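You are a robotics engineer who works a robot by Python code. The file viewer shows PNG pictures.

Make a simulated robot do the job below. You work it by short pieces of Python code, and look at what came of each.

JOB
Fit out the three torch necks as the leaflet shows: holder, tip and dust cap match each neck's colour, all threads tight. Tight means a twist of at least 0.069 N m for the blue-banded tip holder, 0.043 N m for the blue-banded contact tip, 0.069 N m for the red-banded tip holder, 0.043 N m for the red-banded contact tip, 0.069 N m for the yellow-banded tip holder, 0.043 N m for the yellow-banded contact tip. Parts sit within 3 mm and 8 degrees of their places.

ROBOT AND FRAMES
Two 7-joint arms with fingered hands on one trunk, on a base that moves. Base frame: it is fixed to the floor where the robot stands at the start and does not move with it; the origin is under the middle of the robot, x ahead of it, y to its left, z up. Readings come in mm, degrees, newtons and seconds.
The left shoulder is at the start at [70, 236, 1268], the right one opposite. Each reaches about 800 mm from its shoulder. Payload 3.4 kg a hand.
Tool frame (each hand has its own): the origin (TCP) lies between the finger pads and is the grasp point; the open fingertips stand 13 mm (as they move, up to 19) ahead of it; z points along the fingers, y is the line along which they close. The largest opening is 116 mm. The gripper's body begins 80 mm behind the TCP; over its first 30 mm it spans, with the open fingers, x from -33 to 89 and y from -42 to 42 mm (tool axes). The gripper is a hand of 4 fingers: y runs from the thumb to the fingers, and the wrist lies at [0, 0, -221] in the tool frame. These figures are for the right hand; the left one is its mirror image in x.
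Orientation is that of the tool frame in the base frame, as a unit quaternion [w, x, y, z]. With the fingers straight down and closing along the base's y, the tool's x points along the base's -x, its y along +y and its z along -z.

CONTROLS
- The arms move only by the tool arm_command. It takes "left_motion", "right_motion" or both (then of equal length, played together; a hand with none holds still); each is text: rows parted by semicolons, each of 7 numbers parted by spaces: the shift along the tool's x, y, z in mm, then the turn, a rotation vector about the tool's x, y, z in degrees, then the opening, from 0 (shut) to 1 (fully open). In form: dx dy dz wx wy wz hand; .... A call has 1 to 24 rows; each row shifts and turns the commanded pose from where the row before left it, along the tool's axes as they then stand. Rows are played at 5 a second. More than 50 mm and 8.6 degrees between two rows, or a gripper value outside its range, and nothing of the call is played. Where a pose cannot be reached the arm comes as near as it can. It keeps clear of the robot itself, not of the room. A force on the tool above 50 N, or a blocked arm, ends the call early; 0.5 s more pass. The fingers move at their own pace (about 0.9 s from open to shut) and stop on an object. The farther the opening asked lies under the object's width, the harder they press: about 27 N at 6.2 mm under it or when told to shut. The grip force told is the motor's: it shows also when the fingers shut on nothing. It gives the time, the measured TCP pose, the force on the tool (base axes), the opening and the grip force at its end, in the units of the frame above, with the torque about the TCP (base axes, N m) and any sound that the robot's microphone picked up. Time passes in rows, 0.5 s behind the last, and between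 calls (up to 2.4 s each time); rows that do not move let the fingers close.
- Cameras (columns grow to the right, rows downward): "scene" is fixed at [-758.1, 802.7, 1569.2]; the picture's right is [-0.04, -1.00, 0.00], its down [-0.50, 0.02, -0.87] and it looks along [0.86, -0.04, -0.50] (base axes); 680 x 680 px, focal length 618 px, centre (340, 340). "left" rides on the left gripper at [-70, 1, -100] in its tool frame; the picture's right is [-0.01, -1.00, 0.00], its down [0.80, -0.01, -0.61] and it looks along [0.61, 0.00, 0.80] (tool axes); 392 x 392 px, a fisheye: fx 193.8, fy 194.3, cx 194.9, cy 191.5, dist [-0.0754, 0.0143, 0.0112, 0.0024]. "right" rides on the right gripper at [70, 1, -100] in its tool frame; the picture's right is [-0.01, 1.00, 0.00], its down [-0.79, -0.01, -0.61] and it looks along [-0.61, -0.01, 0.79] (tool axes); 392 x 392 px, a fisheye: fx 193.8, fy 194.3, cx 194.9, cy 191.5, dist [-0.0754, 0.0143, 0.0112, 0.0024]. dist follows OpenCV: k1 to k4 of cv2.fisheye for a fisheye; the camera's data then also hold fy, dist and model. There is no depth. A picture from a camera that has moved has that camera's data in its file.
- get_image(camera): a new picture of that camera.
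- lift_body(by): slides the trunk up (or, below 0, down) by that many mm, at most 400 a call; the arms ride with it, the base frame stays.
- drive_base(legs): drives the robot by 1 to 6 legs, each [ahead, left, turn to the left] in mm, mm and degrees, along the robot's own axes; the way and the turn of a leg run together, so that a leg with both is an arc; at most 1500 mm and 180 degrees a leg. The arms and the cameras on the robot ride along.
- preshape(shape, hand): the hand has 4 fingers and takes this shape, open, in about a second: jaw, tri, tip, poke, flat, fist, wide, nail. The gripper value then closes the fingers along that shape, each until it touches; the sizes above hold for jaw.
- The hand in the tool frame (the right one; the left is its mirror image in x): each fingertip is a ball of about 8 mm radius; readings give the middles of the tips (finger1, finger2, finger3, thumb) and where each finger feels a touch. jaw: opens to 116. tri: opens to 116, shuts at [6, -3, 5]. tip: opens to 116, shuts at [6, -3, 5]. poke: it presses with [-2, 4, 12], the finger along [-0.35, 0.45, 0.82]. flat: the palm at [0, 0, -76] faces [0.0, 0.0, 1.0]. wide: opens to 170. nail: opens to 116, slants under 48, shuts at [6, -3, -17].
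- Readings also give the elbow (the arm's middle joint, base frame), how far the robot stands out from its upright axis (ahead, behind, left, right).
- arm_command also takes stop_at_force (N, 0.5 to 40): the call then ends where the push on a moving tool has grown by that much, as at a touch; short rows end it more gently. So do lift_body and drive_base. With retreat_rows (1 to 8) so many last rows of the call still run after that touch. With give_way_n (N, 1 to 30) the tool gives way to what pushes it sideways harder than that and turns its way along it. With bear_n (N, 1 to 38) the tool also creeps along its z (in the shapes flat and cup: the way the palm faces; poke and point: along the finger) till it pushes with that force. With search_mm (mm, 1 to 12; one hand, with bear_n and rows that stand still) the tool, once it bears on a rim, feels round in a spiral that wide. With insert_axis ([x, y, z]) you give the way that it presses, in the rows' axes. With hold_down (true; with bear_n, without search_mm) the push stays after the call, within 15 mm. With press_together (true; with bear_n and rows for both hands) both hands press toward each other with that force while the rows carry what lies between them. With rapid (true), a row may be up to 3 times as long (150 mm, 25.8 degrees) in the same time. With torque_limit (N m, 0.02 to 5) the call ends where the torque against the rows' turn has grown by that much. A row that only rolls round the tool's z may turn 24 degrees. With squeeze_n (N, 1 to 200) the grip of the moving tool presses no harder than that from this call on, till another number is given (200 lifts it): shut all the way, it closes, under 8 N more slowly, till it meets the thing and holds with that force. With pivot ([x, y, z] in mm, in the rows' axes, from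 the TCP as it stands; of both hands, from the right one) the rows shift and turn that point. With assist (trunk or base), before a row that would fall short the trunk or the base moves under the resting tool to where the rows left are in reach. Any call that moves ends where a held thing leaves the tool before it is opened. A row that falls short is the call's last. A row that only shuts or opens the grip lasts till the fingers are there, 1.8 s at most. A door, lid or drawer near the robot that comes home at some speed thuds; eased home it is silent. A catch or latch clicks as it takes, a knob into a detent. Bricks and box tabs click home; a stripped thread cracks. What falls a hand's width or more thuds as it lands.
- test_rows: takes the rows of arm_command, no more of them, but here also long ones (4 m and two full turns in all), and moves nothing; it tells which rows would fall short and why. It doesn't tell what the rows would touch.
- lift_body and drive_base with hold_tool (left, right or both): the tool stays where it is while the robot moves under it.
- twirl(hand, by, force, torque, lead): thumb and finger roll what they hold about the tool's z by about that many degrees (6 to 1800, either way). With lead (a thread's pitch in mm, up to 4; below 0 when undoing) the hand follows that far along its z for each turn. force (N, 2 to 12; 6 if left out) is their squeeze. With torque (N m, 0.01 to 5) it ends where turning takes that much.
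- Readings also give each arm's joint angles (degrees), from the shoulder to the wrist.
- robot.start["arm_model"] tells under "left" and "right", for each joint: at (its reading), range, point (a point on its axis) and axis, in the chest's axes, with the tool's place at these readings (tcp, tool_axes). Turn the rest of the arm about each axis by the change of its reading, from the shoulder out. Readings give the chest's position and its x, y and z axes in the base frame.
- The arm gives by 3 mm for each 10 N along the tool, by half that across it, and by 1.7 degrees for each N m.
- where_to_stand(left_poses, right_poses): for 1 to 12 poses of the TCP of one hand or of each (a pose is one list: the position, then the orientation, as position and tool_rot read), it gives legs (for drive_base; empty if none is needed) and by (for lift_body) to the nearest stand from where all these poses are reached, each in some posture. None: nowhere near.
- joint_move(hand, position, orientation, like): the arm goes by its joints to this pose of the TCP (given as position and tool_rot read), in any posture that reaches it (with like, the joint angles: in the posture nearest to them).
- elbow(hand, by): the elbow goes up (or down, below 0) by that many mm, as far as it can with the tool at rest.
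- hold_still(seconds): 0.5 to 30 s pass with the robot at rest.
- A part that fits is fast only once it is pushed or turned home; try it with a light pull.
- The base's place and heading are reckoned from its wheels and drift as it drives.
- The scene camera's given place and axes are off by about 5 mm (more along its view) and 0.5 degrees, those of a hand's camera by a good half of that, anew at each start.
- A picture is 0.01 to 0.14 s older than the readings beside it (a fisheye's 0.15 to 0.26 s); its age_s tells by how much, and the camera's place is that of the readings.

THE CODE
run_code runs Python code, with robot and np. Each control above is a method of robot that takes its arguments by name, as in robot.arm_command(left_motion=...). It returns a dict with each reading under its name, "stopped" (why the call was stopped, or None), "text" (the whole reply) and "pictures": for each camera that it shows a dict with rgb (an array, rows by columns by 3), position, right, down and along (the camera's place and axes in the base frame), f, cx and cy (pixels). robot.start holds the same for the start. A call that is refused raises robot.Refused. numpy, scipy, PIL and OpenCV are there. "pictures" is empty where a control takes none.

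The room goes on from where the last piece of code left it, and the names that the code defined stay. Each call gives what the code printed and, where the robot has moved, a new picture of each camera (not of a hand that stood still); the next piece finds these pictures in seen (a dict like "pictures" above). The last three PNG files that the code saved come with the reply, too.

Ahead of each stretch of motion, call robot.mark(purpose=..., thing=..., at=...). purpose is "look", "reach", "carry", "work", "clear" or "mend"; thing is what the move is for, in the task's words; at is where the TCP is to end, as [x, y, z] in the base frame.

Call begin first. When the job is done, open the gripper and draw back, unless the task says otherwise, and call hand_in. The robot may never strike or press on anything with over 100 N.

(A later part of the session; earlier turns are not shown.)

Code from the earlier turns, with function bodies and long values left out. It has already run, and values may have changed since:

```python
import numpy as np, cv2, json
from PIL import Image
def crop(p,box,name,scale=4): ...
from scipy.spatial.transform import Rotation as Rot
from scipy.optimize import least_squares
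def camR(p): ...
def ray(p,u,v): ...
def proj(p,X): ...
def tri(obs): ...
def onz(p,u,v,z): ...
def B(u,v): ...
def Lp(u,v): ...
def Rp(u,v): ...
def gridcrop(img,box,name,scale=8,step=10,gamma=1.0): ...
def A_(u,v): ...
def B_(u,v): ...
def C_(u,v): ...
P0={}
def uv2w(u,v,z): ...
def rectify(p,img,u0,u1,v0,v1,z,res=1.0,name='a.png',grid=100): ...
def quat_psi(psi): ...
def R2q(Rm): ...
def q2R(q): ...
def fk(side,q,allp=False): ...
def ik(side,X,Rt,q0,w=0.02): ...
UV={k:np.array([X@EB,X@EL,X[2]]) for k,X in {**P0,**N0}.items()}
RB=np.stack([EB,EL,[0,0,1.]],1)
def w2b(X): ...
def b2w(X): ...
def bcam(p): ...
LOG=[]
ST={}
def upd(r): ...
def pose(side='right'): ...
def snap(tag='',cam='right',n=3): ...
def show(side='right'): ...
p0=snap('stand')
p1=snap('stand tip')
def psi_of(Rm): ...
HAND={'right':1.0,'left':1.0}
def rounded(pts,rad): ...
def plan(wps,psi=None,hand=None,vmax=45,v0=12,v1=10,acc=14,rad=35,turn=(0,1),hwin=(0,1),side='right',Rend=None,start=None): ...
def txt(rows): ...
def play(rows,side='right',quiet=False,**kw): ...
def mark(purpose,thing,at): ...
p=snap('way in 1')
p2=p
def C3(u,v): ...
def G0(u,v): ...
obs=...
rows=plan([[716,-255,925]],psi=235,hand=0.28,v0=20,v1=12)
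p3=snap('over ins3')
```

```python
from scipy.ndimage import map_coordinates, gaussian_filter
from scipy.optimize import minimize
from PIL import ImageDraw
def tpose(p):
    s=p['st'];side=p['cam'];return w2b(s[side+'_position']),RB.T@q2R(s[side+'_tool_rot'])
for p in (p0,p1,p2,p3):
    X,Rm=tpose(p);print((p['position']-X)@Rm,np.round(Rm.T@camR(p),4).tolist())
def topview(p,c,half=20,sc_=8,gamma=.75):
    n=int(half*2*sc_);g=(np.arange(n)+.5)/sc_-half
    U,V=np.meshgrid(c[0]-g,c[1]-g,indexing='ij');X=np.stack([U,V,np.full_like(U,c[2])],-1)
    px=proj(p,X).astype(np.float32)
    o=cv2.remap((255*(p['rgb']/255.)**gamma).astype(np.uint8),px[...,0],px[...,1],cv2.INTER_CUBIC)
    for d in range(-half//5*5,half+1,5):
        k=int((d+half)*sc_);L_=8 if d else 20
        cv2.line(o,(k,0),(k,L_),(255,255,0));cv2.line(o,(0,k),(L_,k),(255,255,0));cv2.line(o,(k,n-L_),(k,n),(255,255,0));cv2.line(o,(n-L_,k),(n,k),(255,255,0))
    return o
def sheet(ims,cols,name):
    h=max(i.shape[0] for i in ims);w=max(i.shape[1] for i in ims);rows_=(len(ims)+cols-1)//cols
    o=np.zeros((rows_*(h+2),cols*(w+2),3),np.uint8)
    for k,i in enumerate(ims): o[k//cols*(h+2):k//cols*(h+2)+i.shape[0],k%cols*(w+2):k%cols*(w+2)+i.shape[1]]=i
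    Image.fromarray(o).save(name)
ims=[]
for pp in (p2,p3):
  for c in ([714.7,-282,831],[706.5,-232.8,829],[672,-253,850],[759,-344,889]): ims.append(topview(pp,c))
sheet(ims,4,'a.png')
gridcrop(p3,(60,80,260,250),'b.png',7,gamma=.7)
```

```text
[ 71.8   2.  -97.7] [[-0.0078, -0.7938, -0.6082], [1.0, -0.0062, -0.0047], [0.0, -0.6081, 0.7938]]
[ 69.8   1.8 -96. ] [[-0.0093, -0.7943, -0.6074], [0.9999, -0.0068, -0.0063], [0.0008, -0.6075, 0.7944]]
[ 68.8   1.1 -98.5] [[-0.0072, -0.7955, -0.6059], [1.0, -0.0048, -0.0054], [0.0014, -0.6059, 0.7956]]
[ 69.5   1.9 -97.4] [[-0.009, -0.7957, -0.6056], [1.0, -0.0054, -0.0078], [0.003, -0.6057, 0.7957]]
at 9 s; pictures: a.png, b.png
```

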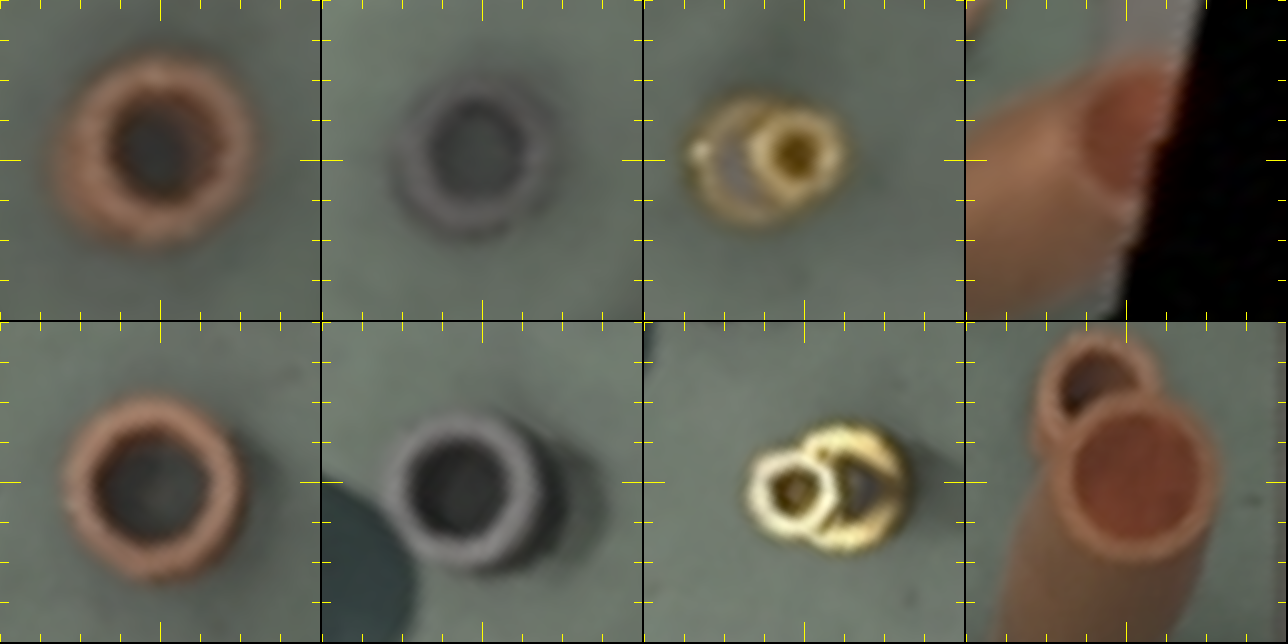

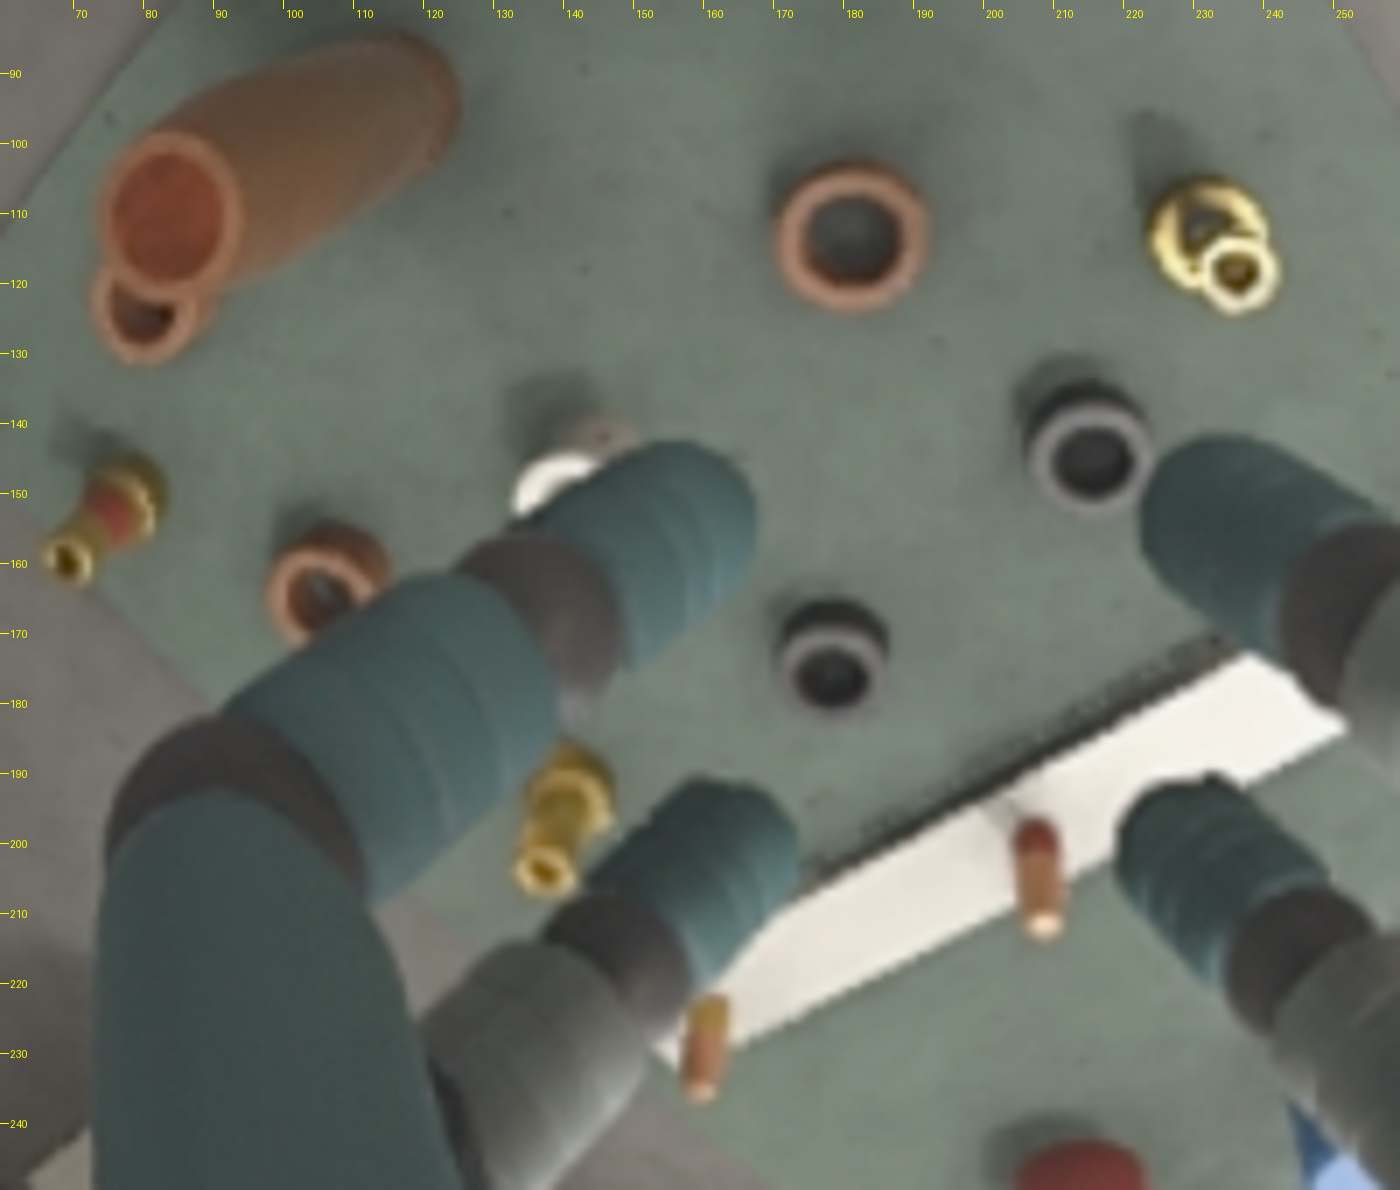

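```python
# nominal mount = mean of the given ones
def mount_of(p):
    X,Rm=tpose(p);return (p['position']-X)@Rm,Rm.T@camR(p)
ms=[mount_of(p) for p in LOG if p['cam']=='right']
M0=(np.mean([m[0] for m in ms],0),Rot.from_matrix([m[1] for m in ms]).mean().as_matrix())
def mkcam(p,X,Rm,M):
    q=dict(p);q['position']=X+Rm@M[0];C=Rm@M[1];q['right'],q['down'],q['along']=C[:,0],C[:,1],C[:,2];return q
def toolcam(p,M=None): return mkcam(p,np.zeros(3),np.eye(3),M or MT)
MT=M0
tc=toolcam(p3)
def onx(c,u,v,x):
    d=ray(c,u,v);return c['position']+d*(x-c['position'][0])/d[0]
for nm,uv,x in [('tip',(234,154),19),('thumbtip',(155,155),19),('dist',(252,169),19),('mid',(298,196),19),('disc',(303,186),30),('base',(283,275),19),('tip2',(229,201),-19),('tip3',(163,201),-19),('d2',(245,218),-19)]:
    print(nm,onx(tc,*uv,x))
def circ(c,r,n=48):
    a=np.linspace(0,2*np.pi,n,endpoint=False);return np.array(c)+r*np.stack([np.cos(a),np.sin(a),0*a],1)
def sphere_sil(cam,c,r,n=48):
    c=np.array(c,float);d=c-cam['position'];D=np.linalg.norm(d);d/=D;e1=np.cross(d,[0.3,0.5,.8]);e1/=np.linalg.norm(e1);e2=np.cross(d,e1)
    a=np.linspace(0,2*np.pi,n,endpoint=False);rr=r*np.sqrt(1-r*r/D/D)
    return c-d*r*r/D+rr*(np.cos(a)[:,None]*e1+np.sin(a)[:,None]*e2)
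def overlay(cam,curves,box,name=None,scale=10,gamma=.7,step=10):
    im=gridcrop(cam['rgb'],box,None,scale,step,gamma);d=ImageDraw.Draw(im)
    for k,cv in enumerate(curves):
        px=(proj(cam,cv)-np.array(box[:2])+.5)*scale
        for x,y in px: d.ellipse([x-1,y-1,x+1,y+1],fill=['red','cyan','lime','magenta'][k%4])
    if name: im.save(name)
    return np.array(im)
overlay(tc,[sphere_sil(tc,[sx*19,sy*23.85,5],8) for sx in(1,-1) for sy in(1,-1)],(130,130,260,230),'a.png')
t0=toolcam(p0)
overlay(t0,[sphere_sil(t0,[sx*19,sy*66,5],8) for sx in(1,-1) for sy in(1,-1)],(70,130,320,230),'b.png',6)
```

```text
tip [19.  24.8  6.4]
thumbtip [ 19.  -22.9   5.8]
dist [ 19.   31.7 -11.1]
mid [ 19.   49.9 -34.6]
disc [ 30.   45.1 -41.8]
base [ 19.   28.5 -73.3]
tip2 [-19.   25.3   7.7]
tip3 [-19.  -22.2   8.1]
d2 [-19.   33.9  -9.9]
at 9 s; pictures: a.png, b.png
```

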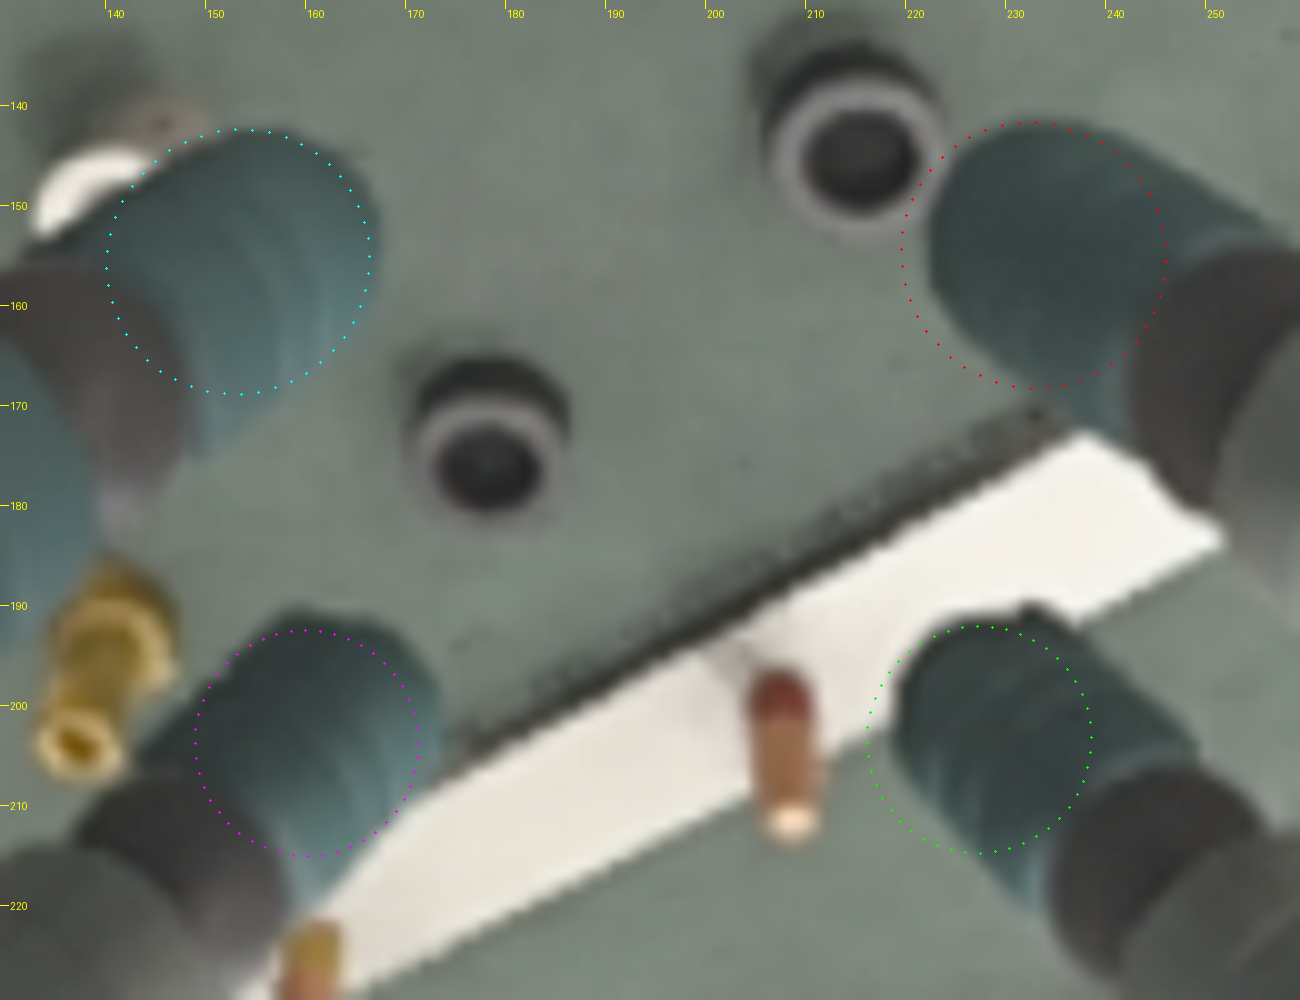

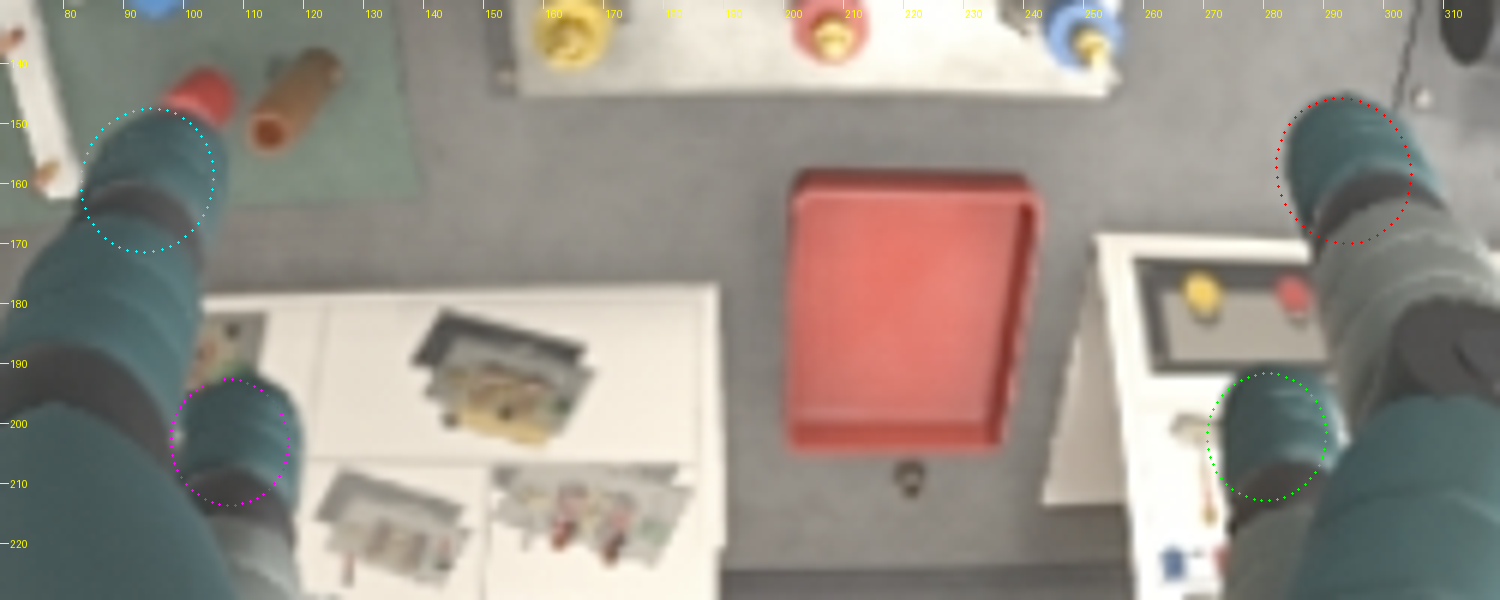

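```python
def prep(p):
    if 'fimg' not in p:
        from scipy.ndimage import spline_filter
        f=(p['rgb']/255.)**.8*255
        p['fimg']=[spline_filter(gaussian_filter(f[...,c],.5),3) for c in range(3)]
    return p['fimg']
def samp(p,px): return np.stack([map_coordinates(f,[px[...,1],px[...,0]],order=3,prefilter=False,mode='nearest') for f in prep(p)],-1)
def edge_score(cam,curves):
    # curves: list of (points,normals) in 3D
    s=0;n=0
    for P,Nn in curves:
        a=proj(cam,P);b=proj(cam,P+Nn*.1);d=b-a;d/=np.linalg.norm(d,axis=1)[:,None]
        g=np.linalg.norm(samp(cam,a+d*.6)-samp(cam,a-d*.6),axis=1)
        s+=np.sqrt(g+2).sum();n+=len(P)
    return s/n
def rim(c,r,n=48,a0=0,a1=360,ax=None):
    a=np.radians(np.linspace(a0,a1,n,endpoint=False));N=np.stack([np.cos(a),np.sin(a),0*a],1);return np.array(c)+r*N,N
def fit_rims(cam,c,radii,rng=2.5,free=True):
    prep(cam);c=np.array(c,float)
    f=lambda x:-edge_score(cam,[rim(c+[x[0],x[1],0],r+(x[2+i] if free else 0)) for i,r in enumerate(radii)])
    g=np.arange(-rng,rng+.01,.5);z=[0]*len(radii) if free else []
    best=min(([a,b]+z for a in g for b in g),key=f)
    n=len(best);r=minimize(f,best,method='Nelder-Mead',options=dict(xatol=.01,fatol=1e-4,initial_simplex=np.vstack([best,np.array(best)+np.eye(n)*.3])))
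    return c+[r.x[0],r.x[1],0],np.array(radii)+(r.x[2:] if free else 0),-r.fun
PT={'ins3':[714.7,-282,831],'ins1':[825,-290,831],'ins2':[809,-351,831],'blk1':[763,-224,829],'blk2':[706.5,-232.8,829],'blk3':[688,-346,829],'hB':[672,-253,850],'hY':[821,-230,850],'hR':[848,-332,850],
'noz1':[759,-344,889],'dif1':[772,-273,839],'dif2':[731,-121,839],'cB':[734.5,-66,854],'cY':[728,-1.5,854],'cR':[808,-67,854],'noz3':[801,-2,889],'noz2':[678,-69,889],'dif3':[683,-16,839]}
RAD={'ins':[11,7.5],'blk':[9.7,6.2],'h':[5.5,3.2],'noz':[10.2,8.2],'dif':[10.3,5.8],'c':[16]}
def kind(k): return k[:3] if k[:3] in RAD else k[0]
vis={p0['i']:['ins3','ins1','dif1','dif2','dif3','cB','cY','noz2','noz3','blk2','blk1'],p2['i']:['ins3','ins1','ins2','blk1','blk2','hB','dif1','dif2','cB','cY','cR','noz3'],p3['i']:['ins3','blk1','blk2','blk3','hB','hY','hR','noz1','ins1']}
OBS=[];ims=[]
for i,ks in vis.items():
    cam=LOG[i]
    for k in ks:
        c,rr,s=fit_rims(cam,PT[k],RAD[kind(k)],rng=3.5,free=i!=p0['i']);OBS.append((i,k,proj(cam,c)))
        print(i,k,c,rr.round(2).tolist(),'%.1f'%s)
        o=topview(cam,c,20,4)
        for r_ in rr: cv2.circle(o,(80,80),int(round(r_*4)),(255,0,0),1)
        ims.append(o)
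sheet(ims,8,'a.png')
```

```text
0 ins3 [ 714.4 -283.   831. ] [11.0, 7.5] 5.4
0 ins1 [ 824.1 -290.4  831. ] [11.0, 7.5] 4.7
0 dif1 [ 772.  -275.4  839. ] [10.3, 5.8] 7.7
0 dif2 [ 730.3 -120.7  839. ] [10.3, 5.8] 7.7
0 dif3 [681.5 -15.3 839. ] [10.3, 5.8] 10.0
0 cB [733.8 -65.1 854. ] [16] 6.5
0 cY [727.8  -1.2 854. ] [16] 8.4
0 noz2 [677.1 -66.  889. ] [10.2, 8.2] 5.6
0 noz3 [799.8  -2.1 889. ] [10.2, 8.2] 5.6
0 blk2 [ 706.9 -236.5  829. ] [9.7, 6.2] 5.8
0 blk1 [ 764.  -228.7  829. ] [9.7, 6.2] 6.2
3 ins3 [ 716.3 -282.4  831. ] [11.02, 7.29] 6.4
3 ins1 [ 828.7 -291.   831. ] [11.14, 7.16] 7.2
3 ins2 [ 813.3 -353.7  831. ] [11.09, 7.08] 6.5
3 blk1 [ 765.5 -224.1  829. ] [10.27, 6.08] 5.1
3 blk2 [ 708.  -232.1  829. ] [9.8, 6.26] 4.7
3 hB [ 672.6 -252.   850. ] [5.62, 2.62] 8.2
3 dif1 [ 774.6 -275.1  839. ] [9.78, 5.81] 10.7
3 dif2 [ 731.5 -120.5  839. ] [9.69, 5.33] 12.3
3 cB [735.9 -64.1 854. ] [15.69] 8.0
3 cY [728.3   0.9 854. ] [16.2] 9.5
3 cR [810.1 -64.9 854. ] [16.13] 7.1
3 noz3 [800.9  -3.2 889. ] [8.85, 8.84] 9.5
4 ins3 [ 714.1 -280.9  831. ] [10.64, 7.48] 7.2
4 blk1 [ 763.  -222.6  829. ] [8.11, 6.04] 6.6
4 blk2 [ 705.6 -229.9  829. ] [9.57, 6.37] 7.6
4 blk3 [ 686.  -346.3  829. ] [10.03, 6.3] 4.2
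4 hB [ 670.8 -251.7  850. ] [5.3, 3.11] 11.7
4 hY [ 820.3 -229.9  850. ] [5.79, 2.37] 7.8
4 hR [ 846.5 -331.4  850. ] [5.35, 2.66] 7.0
4 noz1 [ 759.7 -345.3  889. ] [10.59, 7.97] 5.4
4 ins1 [ 826.7 -290.8  831. ] [10.55, 6.76] 5.8
at 9 s; pictures: a.png
```

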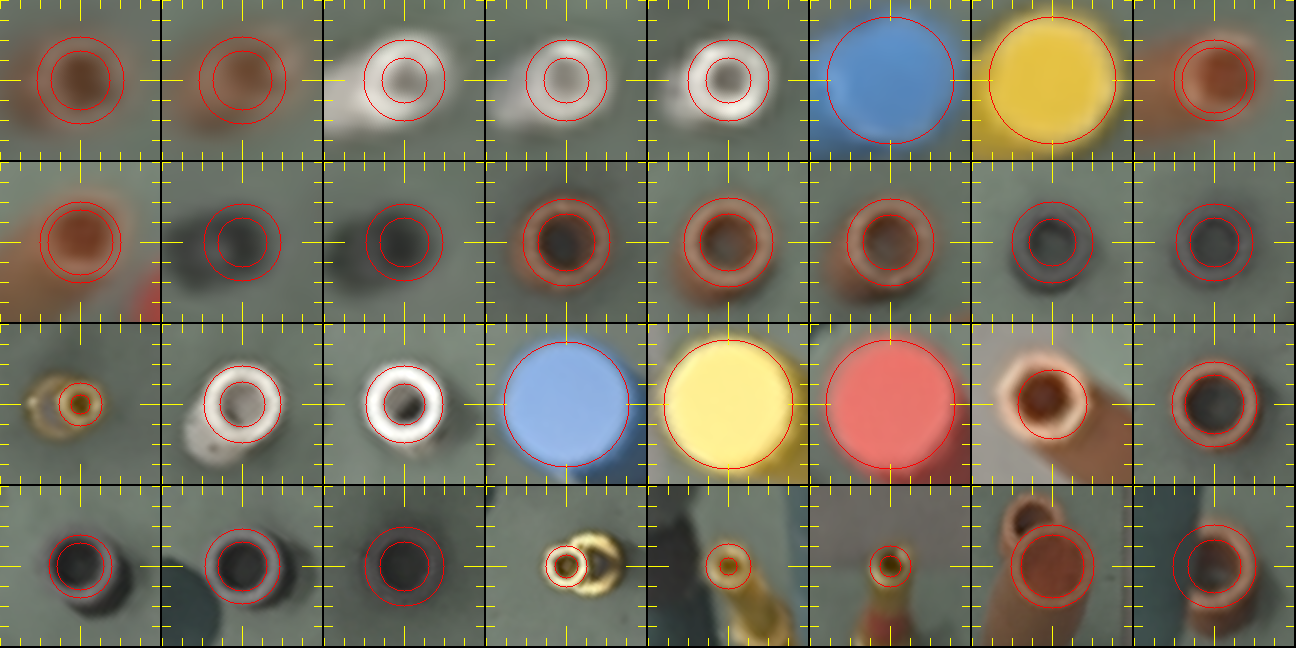

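```python
bad={(0,'blk1'),(0,'blk2'),(0,'noz2'),(0,'noz3'),(3,'noz3'),(4,'ins1'),(0,'ins1')}
OBS=[o for o in OBS if (o[0],o[1]) not in bad]
def est_pose(p):
    X,Rm=tpose(p);R2=camR(p)@M0[1].T;X2=p['position']-R2@M0[0]
    return (X+X2)/2,Rot.from_matrix([Rm,R2]).mean().as_matrix()
TIPOBS=[]
for cam,y,d1,d2 in((tc,23.85,(1.9,-.2),(2.2,-.9)),(t0,66,(2.0,-.2),(2.0,-.9))):
    for sy in(1,-1):
        TIPOBS.append(([19,sy*y,5],proj(cam,[19,sy*y,5])+d1));TIPOBS.append(([-19,sy*y,5],proj(cam,[-19,sy*y,5])+d2))
def run_ba(verbose=True):
    global MT,PB,POSE
    ids=sorted({o[0] for o in OBS});ks=sorted({o[1] for o in OBS});kinds=sorted({kind(k) if k in P0 else k for k in ks})
    kd=lambda k:kind(k) if k in P0 else k
    base={i:est_pose(LOG[i]) for i in ids}
    z0={kd(k):PT[k][2] for k in ks}
    def unpack(x):
        M=(M0[0]+x[:3],M0[1]@Rot.from_rotvec(np.radians(x[3:6])).as_matrix());o=6;ps={}
        for i in ids:
            ps[i]=(base[i][0]+x[o:o+3],base[i][1]@Rot.from_rotvec(np.radians(x[o+3:o+6])).as_matrix());o+=6
        zs={k:z0[k]+x[o+j] for j,k in enumerate(kinds)};o+=len(kinds)
        pts={k:np.array([PT[k][0]+x[o+2*j],PT[k][1]+x[o+2*j+1],zs[kd(k)]]) for j,k in enumerate(ks)}
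        return M,ps,pts
    def res(x):
        M,ps,pts=unpack(x);cams={i:mkcam(LOG[i],*ps[i],M) for i in ids}
        r=[(proj(cams[i],pts[k])-px)/.25 for i,k,px in OBS]
        t_=mkcam(p0,np.zeros(3),np.eye(3),M)
        r+=[(proj(t_,X)-px)/.7 for X,px in TIPOBS]
        r+=[x[:3]/2.5,x[3:6]/.4,(x[6:6+6*len(ids)].reshape(-1,6)/[.6,.6,.6,.1,.1,.1]).ravel(),x[6+6*len(ids):]/8]
        return np.concatenate(r)
    s=least_squares(res,np.zeros(6+6*len(ids)+len(kinds)+2*len(ks)),loss='soft_l1',f_scale=2)
    MT,POSE,PB=unpack(s.x)
    if verbose:
        print('mount d',s.x[:6].round(2).tolist(),'pos',MT[0],'rms px',(np.sqrt(np.mean(s.fun[:2*len(OBS)]**2))*.25).round(2))
        for j,i in enumerate(ids): print(i,LOG[i]['tag'],s.x[6+6*j:12+6*j].round(2).tolist())
        print({k:v.round(1).tolist() for k,v in PB.items()})
run_ba()
```

```text
mount d [0.26, -1.48, -0.09, -0.23, -0.01, 0.17] pos [ 70.3   0.2 -97.5] rms px 0.07
0 stand [0.08, 0.05, -0.02, -0.02, -0.01, -0.04]
3 way in 1 [-0.55, -0.05, -0.18, -0.04, 0.03, 0.05]
4 over ins3 [0.36, 0.01, 0.14, 0.02, -0.02, 0.0]
{'blk1': [763.8, -224.0, 832.1], 'blk2': [707.1, -231.4, 832.1], 'blk3': [687.3, -346.0, 832.1], 'cB': [735.5, -65.5, 856.5], 'cR': [809.1, -66.7, 856.5], 'cY': [728.6, -1.1, 856.5], 'dif1': [773.2, -274.7, 840.5], 'dif2': [731.3, -121.1, 840.5], 'dif3': [683.2, -15.7, 840.5], 'hB': [672.4, -251.9, 849.9], 'hR': [848.4, -332.2, 849.9], 'hY': [822.8, -230.2, 849.9], 'ins1': [826.4, -290.4, 833.1], 'ins2': [810.8, -352.2, 833.1], 'ins3': [715.4, -281.5, 833.1], 'noz1': [760.4, -345.7, 890.3]}
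at 9 s; pictures: none, as the robot has not moved
```

```python
PT.update({k:v.tolist() for k,v in PB.items()})
PT['noz2']=[678,-68.5,890.3];PT['noz3']=[801.5,-2,890.3]
PT['tY']=[833,-170,855];PT['tR']=[753.5,-171,855];PT['tB']=[673.5,-170,855]
RO={'ins':11,'blk':10,'h':8.5,'noz':13.5,'dif':10.5,'c':17,'t':5}
RAD['t']=[3]
ONMAT=set(PT)
def finger_pts(y0,y2=None):
    out=[]
    for x,yy in((19,y0),(-19,y0 if y2 is None else y2)):
        ch=np.array([[yy,5,8.5],[yy+8,-12,10],[yy*.6+33,-40,12],[29,-73,13]])
        for a,b in zip(ch[:-1],ch[1:]):
            for t in np.linspace(0,1,5):
                y,z,r=a+(b-a)*t
                out+=[[x,y,z,r],[x,-y,z,r]]
    return np.array(out)
def tcp_for(pinch,psi,px=19):
    return np.array(pinch,float)-quat_psi(psi)@[px,0,5]
def clearance(k,psi,zball,w,px=19):
    Rm=quat_psi(psi);X=tcp_for([PT[k][0],PT[k][1],zball],psi,px);best=(99,'')
    for F in (finger_pts(w/2+8),finger_pts(RO[kind(k)]+8,8)):
        W=X+F[:,:3]@Rm.T
        for j in ONMAT-{k}:
            dr=np.maximum(np.hypot(W[:,0]-PT[j][0],W[:,1]-PT[j][1])-RO[kind(j)],0);dz=np.maximum(W[:,2]-PT[j][2],0)
            best=min(best,((np.hypot(dr,dz)-F[:,3]).min(),j))
        d=np.stack([np.maximum(np.abs(W[:,0]-753)-104,0),np.maximum(np.abs(W[:,1]+170)-13,0),np.maximum(W[:,2]-832,0)],1)
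        if k[0]!='t': best=min(best,((np.linalg.norm(d,axis=1)-F[:,3]).min(),'rack'))
    cam=X+Rm@[75,0,-100];best=min(best,(cam[1]+462-30,'wall'))
    return best
def scan(k,zball,w,px=19):
    print(k,' '.join('%d:%.0f'%(ps,clearance(k,ps,zball,w,px)[0]) for ps in range(180,421,10)))
for k in('ins3','ins1','ins2'): scan(k,830.5,32)
```

```text
ins3 180:-7 190:-1 200:-1 210:-4 220:-8 230:-7 240:-8 250:-8 260:-6 270:-6 280:-10 290:-10 300:-8 310:-8 320:-8 330:-4 340:-6 350:-7 360:-10 370:-10 380:-6 390:1 400:2 410:-1 420:-1
ins1 180:-1 190:-1 200:-4 210:-5 220:-4 230:-7 240:-6 250:-0 260:2 270:6 280:4 290:-4 300:-9 310:-9 320:-6 330:-4 340:-1 350:-2 360:-4 370:-8 380:-9 390:-8 400:-3 410:-0 420:-4
ins2 180:-10 190:-10 200:-9 210:-8 220:-10 230:-10 240:-10 250:-12 260:-12 270:-12 280:-10 290:-11 300:-12 310:-12 320:-12 330:-11 340:-10 350:-8 360:-9 370:-10 380:-12 390:-12 400:-12 410:-12 420:-7
at 9 s; pictures: none, as the robot has not moved
```

```python
def planeview(cam,x,name=None,sc_=6):
    ys=np.arange(-90,90,1/sc_);zs=np.arange(-90,25,1/sc_);Z,Y=np.meshgrid(zs,ys,indexing='ij')
    px=proj(cam,np.stack([np.full_like(Y,x),Y,Z],-1)).astype(np.float32)
    o=cv2.remap((255*(cam['rgb']/255.)**.6).astype(np.uint8),px[...,0],px[...,1],cv2.INTER_CUBIC)
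    for y in range(-80,90,10):
        for z in range(-80,25,10): cv2.circle(o,((y+90)*sc_,(z+90)*sc_),1,(255,255,0),-1)
        cv2.putText(o,str(y),((y+90)*sc_-10,12),0,.4,(255,255,0))
    for z in range(-80,25,10): cv2.putText(o,str(z),(2,(z+90)*sc_+4),0,.4,(255,255,0))
    if name: Image.fromarray(o).save(name)
    return o
planeview(toolcam(p3),19,'a.png');planeview(toolcam(p0),19,'b.png')
s1=robot.get_image(camera='scene')['pictures']['scene']
gridcrop(s1,(215,140,345,385),'c.png',5,20,.7)
```

```text
at 9 s; pictures: a.png, b.png, c.png
```

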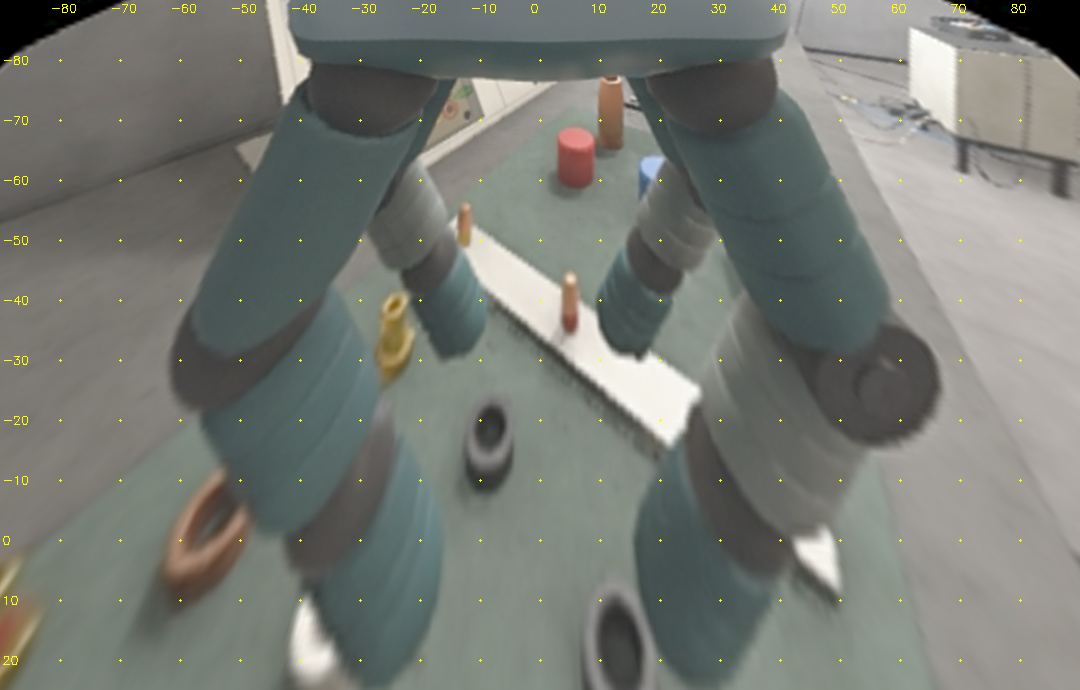

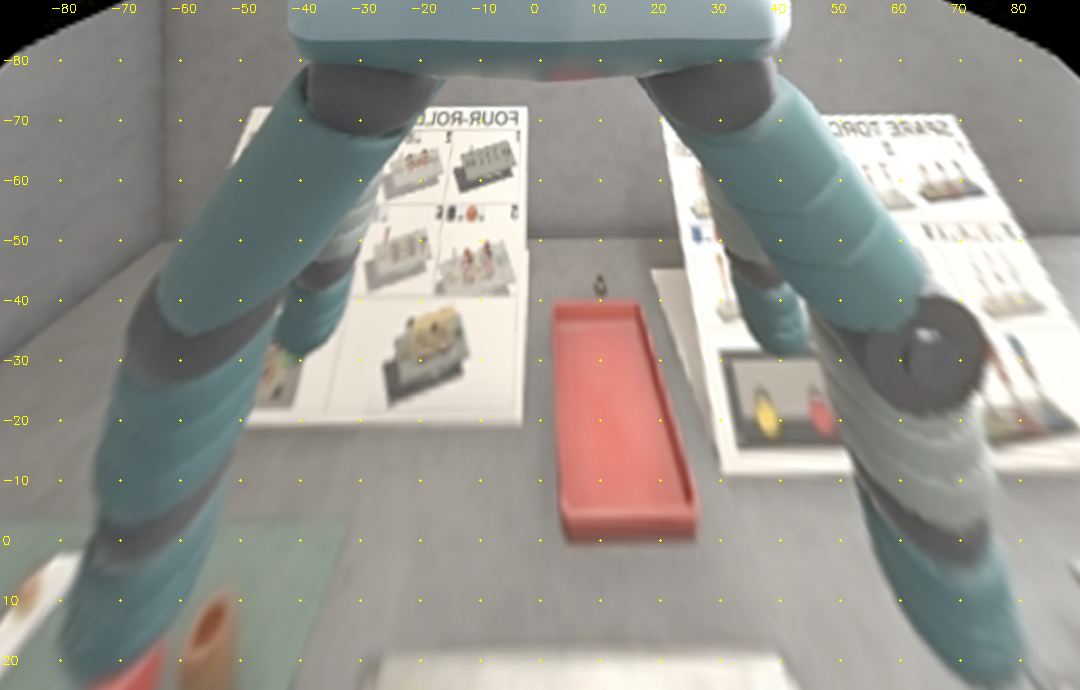

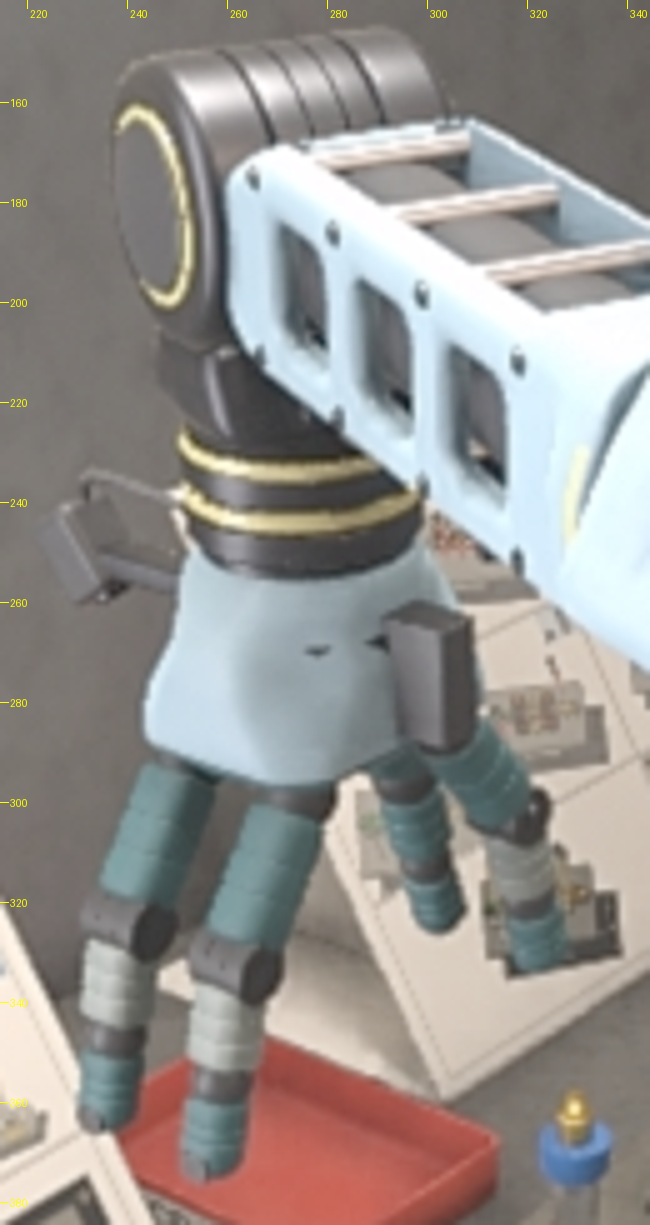

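```python
def chain(yy): return np.array([[yy,5,8.2],[yy+8+(23.85-yy)*.3,-14,9],[44.8+(yy-23.85)*.22,-41,10.5],[27,-81,11]])
def finger_pts(y1,y2):
    out=[]
    for x,yy in((19,y1),(-19,y2)):
        ch=chain(yy)
        for a,b in zip(ch[:-1],ch[1:]):
            for t in np.linspace(0,1,6):
                y,z,r=a+(b-a)*t
                out+=[[x,y,z,r],[x,-y,z,r]]
    return np.array(out)
BODY=np.array([[74,0,-103,22],[15,25,-98,22],[-15,25,-98,22],[15,-25,-98,22],[-15,-25,-98,22],[0,0,-160,42],[0,0,-221,62],[-45,0,-115,20]])
def Rof(psi,tilt=0):
    # tilt>0: hand leans toward its +x (camera) side, so the -x pair is lifted
    return quat_psi(psi)@Rot.from_euler('y',-tilt,degrees=True).as_matrix()
print(Rof(0,20)@[0,0,-1],Rof(0,20)@[-1,0,0])
def tcp_for(pinch,Rm,px=19): return np.array(pinch,float)-Rm@[px,0,5]
PROF={'ins':[(11,11)],'blk':[(10,10)],'h':[(8.5,11),(6,28)],'noz':[(13.5,50),(12,60),(10.5,68.3)],'dif':[(10.5,18.5)],'c':[(17,34.5)],'t':[(5,33)]}
def clearance(k,psi,tilt,zball,w,px=19,mat=None):
    Rm=Rof(psi,tilt);X=tcp_for([PT[k][0],PT[k][1],zball],Rm,px);best=(99,'');ro=RO[kind(k)]
    F=np.vstack([finger_pts(w/2+8,w/2+8),finger_pts(ro+5,ro+5),BODY])
    W=X+F[:,:3]@Rm.T
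    for j in (mat or ONMAT)-{k}:
        for r_,h_ in PROF[kind(j)]:
            dr=np.maximum(np.hypot(W[:,0]-PT[j][0],W[:,1]-PT[j][1])-r_,0);dz=np.maximum(W[:,2]-822-h_,0)
            best=min(best,((np.hypot(dr,dz)-F[:,3]).min(),j))
    d=np.stack([np.maximum(np.abs(W[:,0]-753)-104,0),np.maximum(np.abs(W[:,1]+170)-13,0),np.maximum(W[:,2]-832,0)],1)
    if k[0]!='t': best=min(best,((np.linalg.norm(d,axis=1)-F[:,3]).min(),'rack'))
    best=min(best,((W[:,1]+462-F[:,3]).min()-10,'wall'))
    lf=W[:,1]>-260
    if lf.any(): best=min(best,((((930-W[:,0])*.87+(W[:,2]-820)*.5)-F[:,3])[lf].min()-5,'leaflet'))
    return best
def scan(k,zball,w,tilts=(0,15,25,35,45),mat=None,psis=range(150,511,10)):
    print(k,'      ',' '.join('%3d'%(p_%360) for p_ in psis))
    for px,sg in((19,1),(-19,-1)):
        for t in tilts: print('px%3d t%3d'%(px,t*sg),' '.join('%3.0f'%clearance(k,ps,t*sg,zball,w,px,mat)[0] for ps in psis))
scan('ins3',831,29);scan('ins1',831,29);scan('ins2',831,29,mat=ONMAT-{'ins1','ins3'})
```

```text
[0.3 0.  0.9] [-0.9  0.   0.3]
ins3        150 160 170 180 190 200 210 220 230 240 250 260 270 280 290 300 310 320 330 340 350   0  10  20  30  40  50  60  70  80  90 100 110 120 130 140 150
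px 19 t  0  -7  -5  -2  -2   4   0  -3  -7  -5  -8  -8  -8  -4  -9  -9  -8  -8  -8  -2  -4  -7  -9  -9  -1   6   7   5   4  -2  -2   3   7   9  10   3  -4  -7
px 19 t 15  -3  -3   0   4   6   1  -2  -3  -1   1   1   1   1  -4  -6  -4  -0   1   3  -0  -3  -5  -5   1   7  11   7   4   4   6  10  11  13  12   6   1  -3
px 19 t 25   1   2   4   7   8   5   2   1   3   6   7   7   3  -1  -3  -5  -5   2   7   2  -1  -3  -1   3   8  10   9   4   2   2   5  10  15  14   9   4   1
px 19 t 35   7   8   7   7   5   1  -1   0   5   3   1  -4  -6  -4   0  -3  -3   4   5   4   3   0   2   5   7   8  11   6   1  -1   0   4  10  15  12   8   7
px 19 t 45   7   6   5   5  -1  -4  -4   0  -4 -18 -29 -36 -38 -36 -29 -18  -4  -6  -9  -4  -2  -1   3  -3  -3   6   6  -0  -9  -4  -4  -2  -9  -2  14  11   7
px-19 t  0  -2  -4  -7  -9  -9  -1   6   7   5   4  -2  -2   3   7   9  10   3  -4  -7  -5  -2  -2   4   0  -3  -7  -5  -8  -8  -8  -4  -9  -9  -8  -8  -8  -2
px-19 t-15   3  -0  -3  -5  -5   1   7  11   7   4   4   6  10  11  13  12   6   1  -3  -3   0   4   6   1  -2  -3  -1   1   1   1   1  -4  -6  -4  -0   1   3
px-19 t-25   7   2  -1  -3  -1   3   8  10   9   4   2   2   5  10  15  14   9   4   1   2   4   7   8   5   2   1   3   6   7   7   3  -1  -3  -1   2   7   7
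px-19 t-35   5   4   3   0   2   5   7   8  11   6   1  -1   0   4  10  16  12   8   7   8   7   7   5   1  -1   0   5   3   1  -4  -6  -4   0   2   4   7   5
px-19 t-45  -9  -4  -2  -1   3   6   5   6   6   4   1  -4  -4  -2   4  11  14  11   7   6   5   5  -1  -4  -4   0  -4 -18 -29 -36 -38 -36 -29 -18  -4  -6  -9
ins1        150 160 170 180 190 200 210 220 230 240 250 260 270 280 290 300 310 320 330 340 350   0  10  20  30  40  50  60  70  80  90 100 110 120 130 140 150
px 19 t  0  -9  -9  -4   4   4   1   0   1  -3  -2   1   4   9   6  -1  -7  -9  -6  -2   3   1  -3  -7  -9  -6  -0   1   1  -7  -9  -9  -8  -4   0  -7  -8  -9
px 19 t 15  -9  -9  -3   3   9   4   0  -1   1   3   5   7  12   9   3  -3  -6  -5  -1   4   2  -2  -6  -6  -1   4   5   0  -6  -9  -8  -6  -0   3  -3  -7  -9
px 19 t 25  -8  -6  -2   4   9   5  -5  -7  -5   1   6  10  14  11   5   1  -1   1   3   7   4  -0  -2  -1   2   7   7   2  -3  -8  -7  -4   1   5  -1  -5  -8
px 19 t 35  -4  -3   1   5   9   6  -6 -12  -6  -3  -8 -13 -14 -13  -8   1   6   7   9   4  -2  -4  -4  -0   4   6   8   3  -1  -4  -3   0   4   8   2  -1  -4
px 19 t 45   0   2   4   4  -4  -6  -4  -6 -13 -27 -38 -45 -47 -45 -38 -27 -13   6   4  -2  -7  -8  -4  -7   1   0   3   6   3  -5  -8   1   2   2   7   2   0
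px-19 t  0  -2   3   1  -3  -7  -9  -6  -0   1   1  -7  -9  -9  -8  -4   0  -7  -8  -9  -9  -4   4   4   1   0   1  -3  -2   1   4   9   6  -1  -7  -9  -6  -2
px-19 t-15  -1   4   2  -2  -6  -6  -1   4   5   0  -6  -9  -8  -6  -0   3  -3  -7  -9  -9  -3   3   9   4   0  -1   1   3   5   7  12   9   3  -3  -6  -5  -1
px-19 t-25   3   7   4  -0  -2  -1   2   7   7   2  -3  -8  -7  -4   1   5  -1  -5  -8  -6  -2   4   9   6   1  -2  -2   1   6  10  14  11   5   1  -1   1   3
px-19 t-35   9   4  -2  -4  -4  -0   4   6   8   3  -1  -4  -3   0   4   8   2  -1  -4  -3   1   5   9   7   3  -2  -4  -3  -8 -13 -14 -13  -8   1   6   7   9
px-19 t-45   4  -2  -7  -8  -4  -4   1   0   3   6   3   2   3   1   2   5   7   2   0   2   4   4  -4  -6  -5 -10 -13 -27 -38 -45 -47 -45 -38 -27 -13   6   4
ins2        150 160 170 180 190 200 210 220 230 240 250 260 270 280 290 300 310 320 330 340 350   0  10  20  30  40  50  60  70  80  90 100 110 120 130 140 150
px 19 t  0   1  -6  -9  -9  -8  -6  -1  -8  -9  -9 -10 -11 -10  -7  -9 -11 -11 -10  -9  -8  -3  -6  -9 -10 -11 -11 -10  -5 -10 -11 -10  -7  -2  -3  -1   3   1
px 19 t 15  -0  -7  -9  -9  -8  -3   1  -5  -9 -11 -11 -10  -5 -10 -10 -10 -10  -9  -9  -8  -2  -5  -8  -9 -10 -10 -10 -10  -6  -8 -10 -11 -11  -6   0   6  -0
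px 19 t 25  -0  -6  -8  -8  -7  -2  -7 -13 -22 -30 -36 -39 -40 -39 -36 -30 -22 -13  -8  -6  -0  -3  -8  -8  -9  -9 -10 -10 -10  -7 -10 -11 -11 -11 -10  -5  -0
px 19 t 35  -6  -4  -5  -5  -4 -10 -19 -36 -50 -61 -69 -75 -76 -75 -69 -61 -50 -36 -19  -3   2  -0  -4  -8  -8  -8  -9 -10 -10 -10  -8 -10 -11 -11 -11 -11  -6
px 19 t 45  -9  -2  -0   1  -5 -12 -35 -56 -74 -89 -100 -106 -109 -106 -100 -89 -74 -56 -35 -12  -1   4  -0  -3  -6  -5  -5  -5  -8 -10 -10 -10 -10 -11 -11 -11  -9
px-19 t  0  -9  -8  -3  -6  -9 -10 -11 -11 -10  -5 -10 -14 -15 -14 -10  -3  -1   3   1  -6  -9  -9  -8  -6  -1  -8  -9  -9 -10 -11 -10  -7  -9 -11 -11 -10  -9
px-19 t-15  -9  -8  -2  -5  -8  -9 -10 -10 -10 -10  -6  -8 -10 -11 -11  -6   0   6  -0  -7  -9  -9  -8  -3   1  -5  -9 -11 -11 -10  -5 -10 -10 -10 -10  -9  -9
px-19 t-25  -8  -6  -0  -3  -8  -8  -9  -9 -10 -10 -10  -7 -10 -11 -11 -11 -10  -5  -0  -6  -8  -8  -7  -2  -7 -13 -22 -30 -36 -39 -40 -39 -36 -30 -22 -13  -8
px-19 t-35 -19  -3   2  -0  -4  -8  -8  -8  -9 -10 -10 -10  -8 -10 -11 -11 -11 -11  -6  -4  -5  -5  -4 -10 -19 -36 -50 -61 -69 -75 -76 -75 -69 -61 -50 -36 -19
px-19 t-45 -35 -12  -1   4  -0  -3  -6  -5  -5  -5  -8 -10 -10 -10 -10 -11 -11 -11  -9  -2  -0   1  -5 -12 -35 -56 -74 -89 -100 -106 -109 -106 -100 -89 -74 -56 -35
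at 9 s; pictures: none, as the robot has not moved
```

```python
CMD=[POSE[p3['i']][0].copy(),POSE[p3['i']][1].copy()]
def apply_rows(X,Rm,rows,pivot=None):
    X=X.copy()
    for r_ in rows:
        dR=Rot.from_rotvec(np.radians(r_[3:6])).as_matrix();pv=np.zeros(3) if pivot is None else np.array(pivot,float)
        X=X+Rm@(np.array(r_[:3])+pv-dR@pv);Rm=Rm@dR
    return X,Rm
def show(side='right'):
    X,Rm=pose(side);psi=np.degrees(np.arctan2(-Rm[0,1],Rm[1,1]))%360
    psi=np.degrees(np.arctan2(Rm[0,1],-Rm[1,1]))%360
    print('t',ST['t'],'tcp',X,'psi %.1f'%psi,'lean %.1f'%np.degrees(np.arcsin(-Rm[2,0])),'off cmd',X-CMD[0],np.degrees(Rot.from_matrix(Rm@CMD[1].T).as_rotvec()).round(2).tolist(),'F',w2b(ST[side+'_force']),'T',np.round(w2b(ST[side+'_ft_torque']),3).tolist(),'w',ST[side+'_grip_width'],'gf',ST[side+'_gripper_force'],'stop',ST['stopped'])
    print('  tips',ST[side+'_fingertips'],'q',ST[side+'_joint angles'],'elbow',w2b(ST[side+'_elbow']).round())
    known=('t:','left_','right_position','right_tool_rot','right_force:','right_ft_torque:','right_grip_width','right_gripper_force','right_shape','right_fingertips','right_joint','right_elbow','trunk travel','robot x','stands out','chest ','right joints allow')
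    for l in ST['text'].split('\n'):
        if not l.startswith(known): print('  >',l)
def play(rows,quiet=False,**kw):
    r=upd(robot.arm_command(right_motion=txt(rows),**kw));HAND['right']=float(rows[-1][6])
    CMD[:]=apply_rows(*CMD,rows,kw.get('pivot'))
    if r['stopped'] or kw.get('bear_n') or kw.get('give_way_n'):
        X,Rm=pose();print('  (cmd was',CMD[0],')');CMD[0]=X
        if kw.get('torque_limit') or kw.get('give_way_n'): CMD[1]=Rm
    if not quiet: show()
    return r
def go(wps,Rm=None,hand=None,kw={},**a):
    rows=plan(wps,Rend=Rm,hand=hand,start=tuple(CMD),**a)
    if len(rows)>4:
        tr=robot.test_rows(right_motion=txt(rows))['text']
        if not tr.startswith('every row is in reach'): print(tr);raise RuntimeError('reach')
    return play(rows,**kw)
def bestcam(p):
    if p['i'] in POSE: return mkcam(p,*POSE[p['i']],MT)
    return mkcam(p,*est_pose(p),MT)
Rg=Rof(220,-15);PX=-19
Xg=tcp_for([*PT['ins3'][:2],831],Rg,PX)
mark('reach','brown insulator ring',Xg)
go([Xg+[0,0,55],Xg+[0,0,24]],Rg,hand=30/116,turn=(0,.8))
p=snap('hover ins3');cam=bestcam(p)
c,rr,s=fit_rims(cam,PT['ins3'],RAD['ins']);print(c,rr,s)
X,Rm=est_pose(p);print('pinch',X+Rm@[PX,0,5])
overlay(cam,[circ(c,rr[0]),circ(c,rr[1])]+[sphere_sil(cam,X+Rm@np.array(t_),8) for t_ in ST['right_fingertips']],(110,100,280,250),'a.png',7)
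```

```text
t 11.2 tcp [ 700.1 -291.7  865.3] psi 219.8 lean -15.0 off cmd [-2.2  0.8  0.6] [-0.06, -0.11, -0.16] F [-0.5 -0.7  0.2] T [0.01, -0.044, 0.01] w 29.8 gf 0.0 stop None
  tips [[19.0, 22.4, 4.9], [-19.2, 22.7, 5.4], [-19.2, -23.7, 5.4], [18.9, -23.5, 5.1]] q [94.8, 87.2, -129.7, 103.2, -104.7, 70.0, 71.0] elbow [ 497. -306. 1251.]
[ 713.8 -281.4  833.1] [10.7  7.4] 6.498840308989917
pinch [ 713.5 -281.3  855.8]
at 11 s; pictures: scene, right, a.png
```

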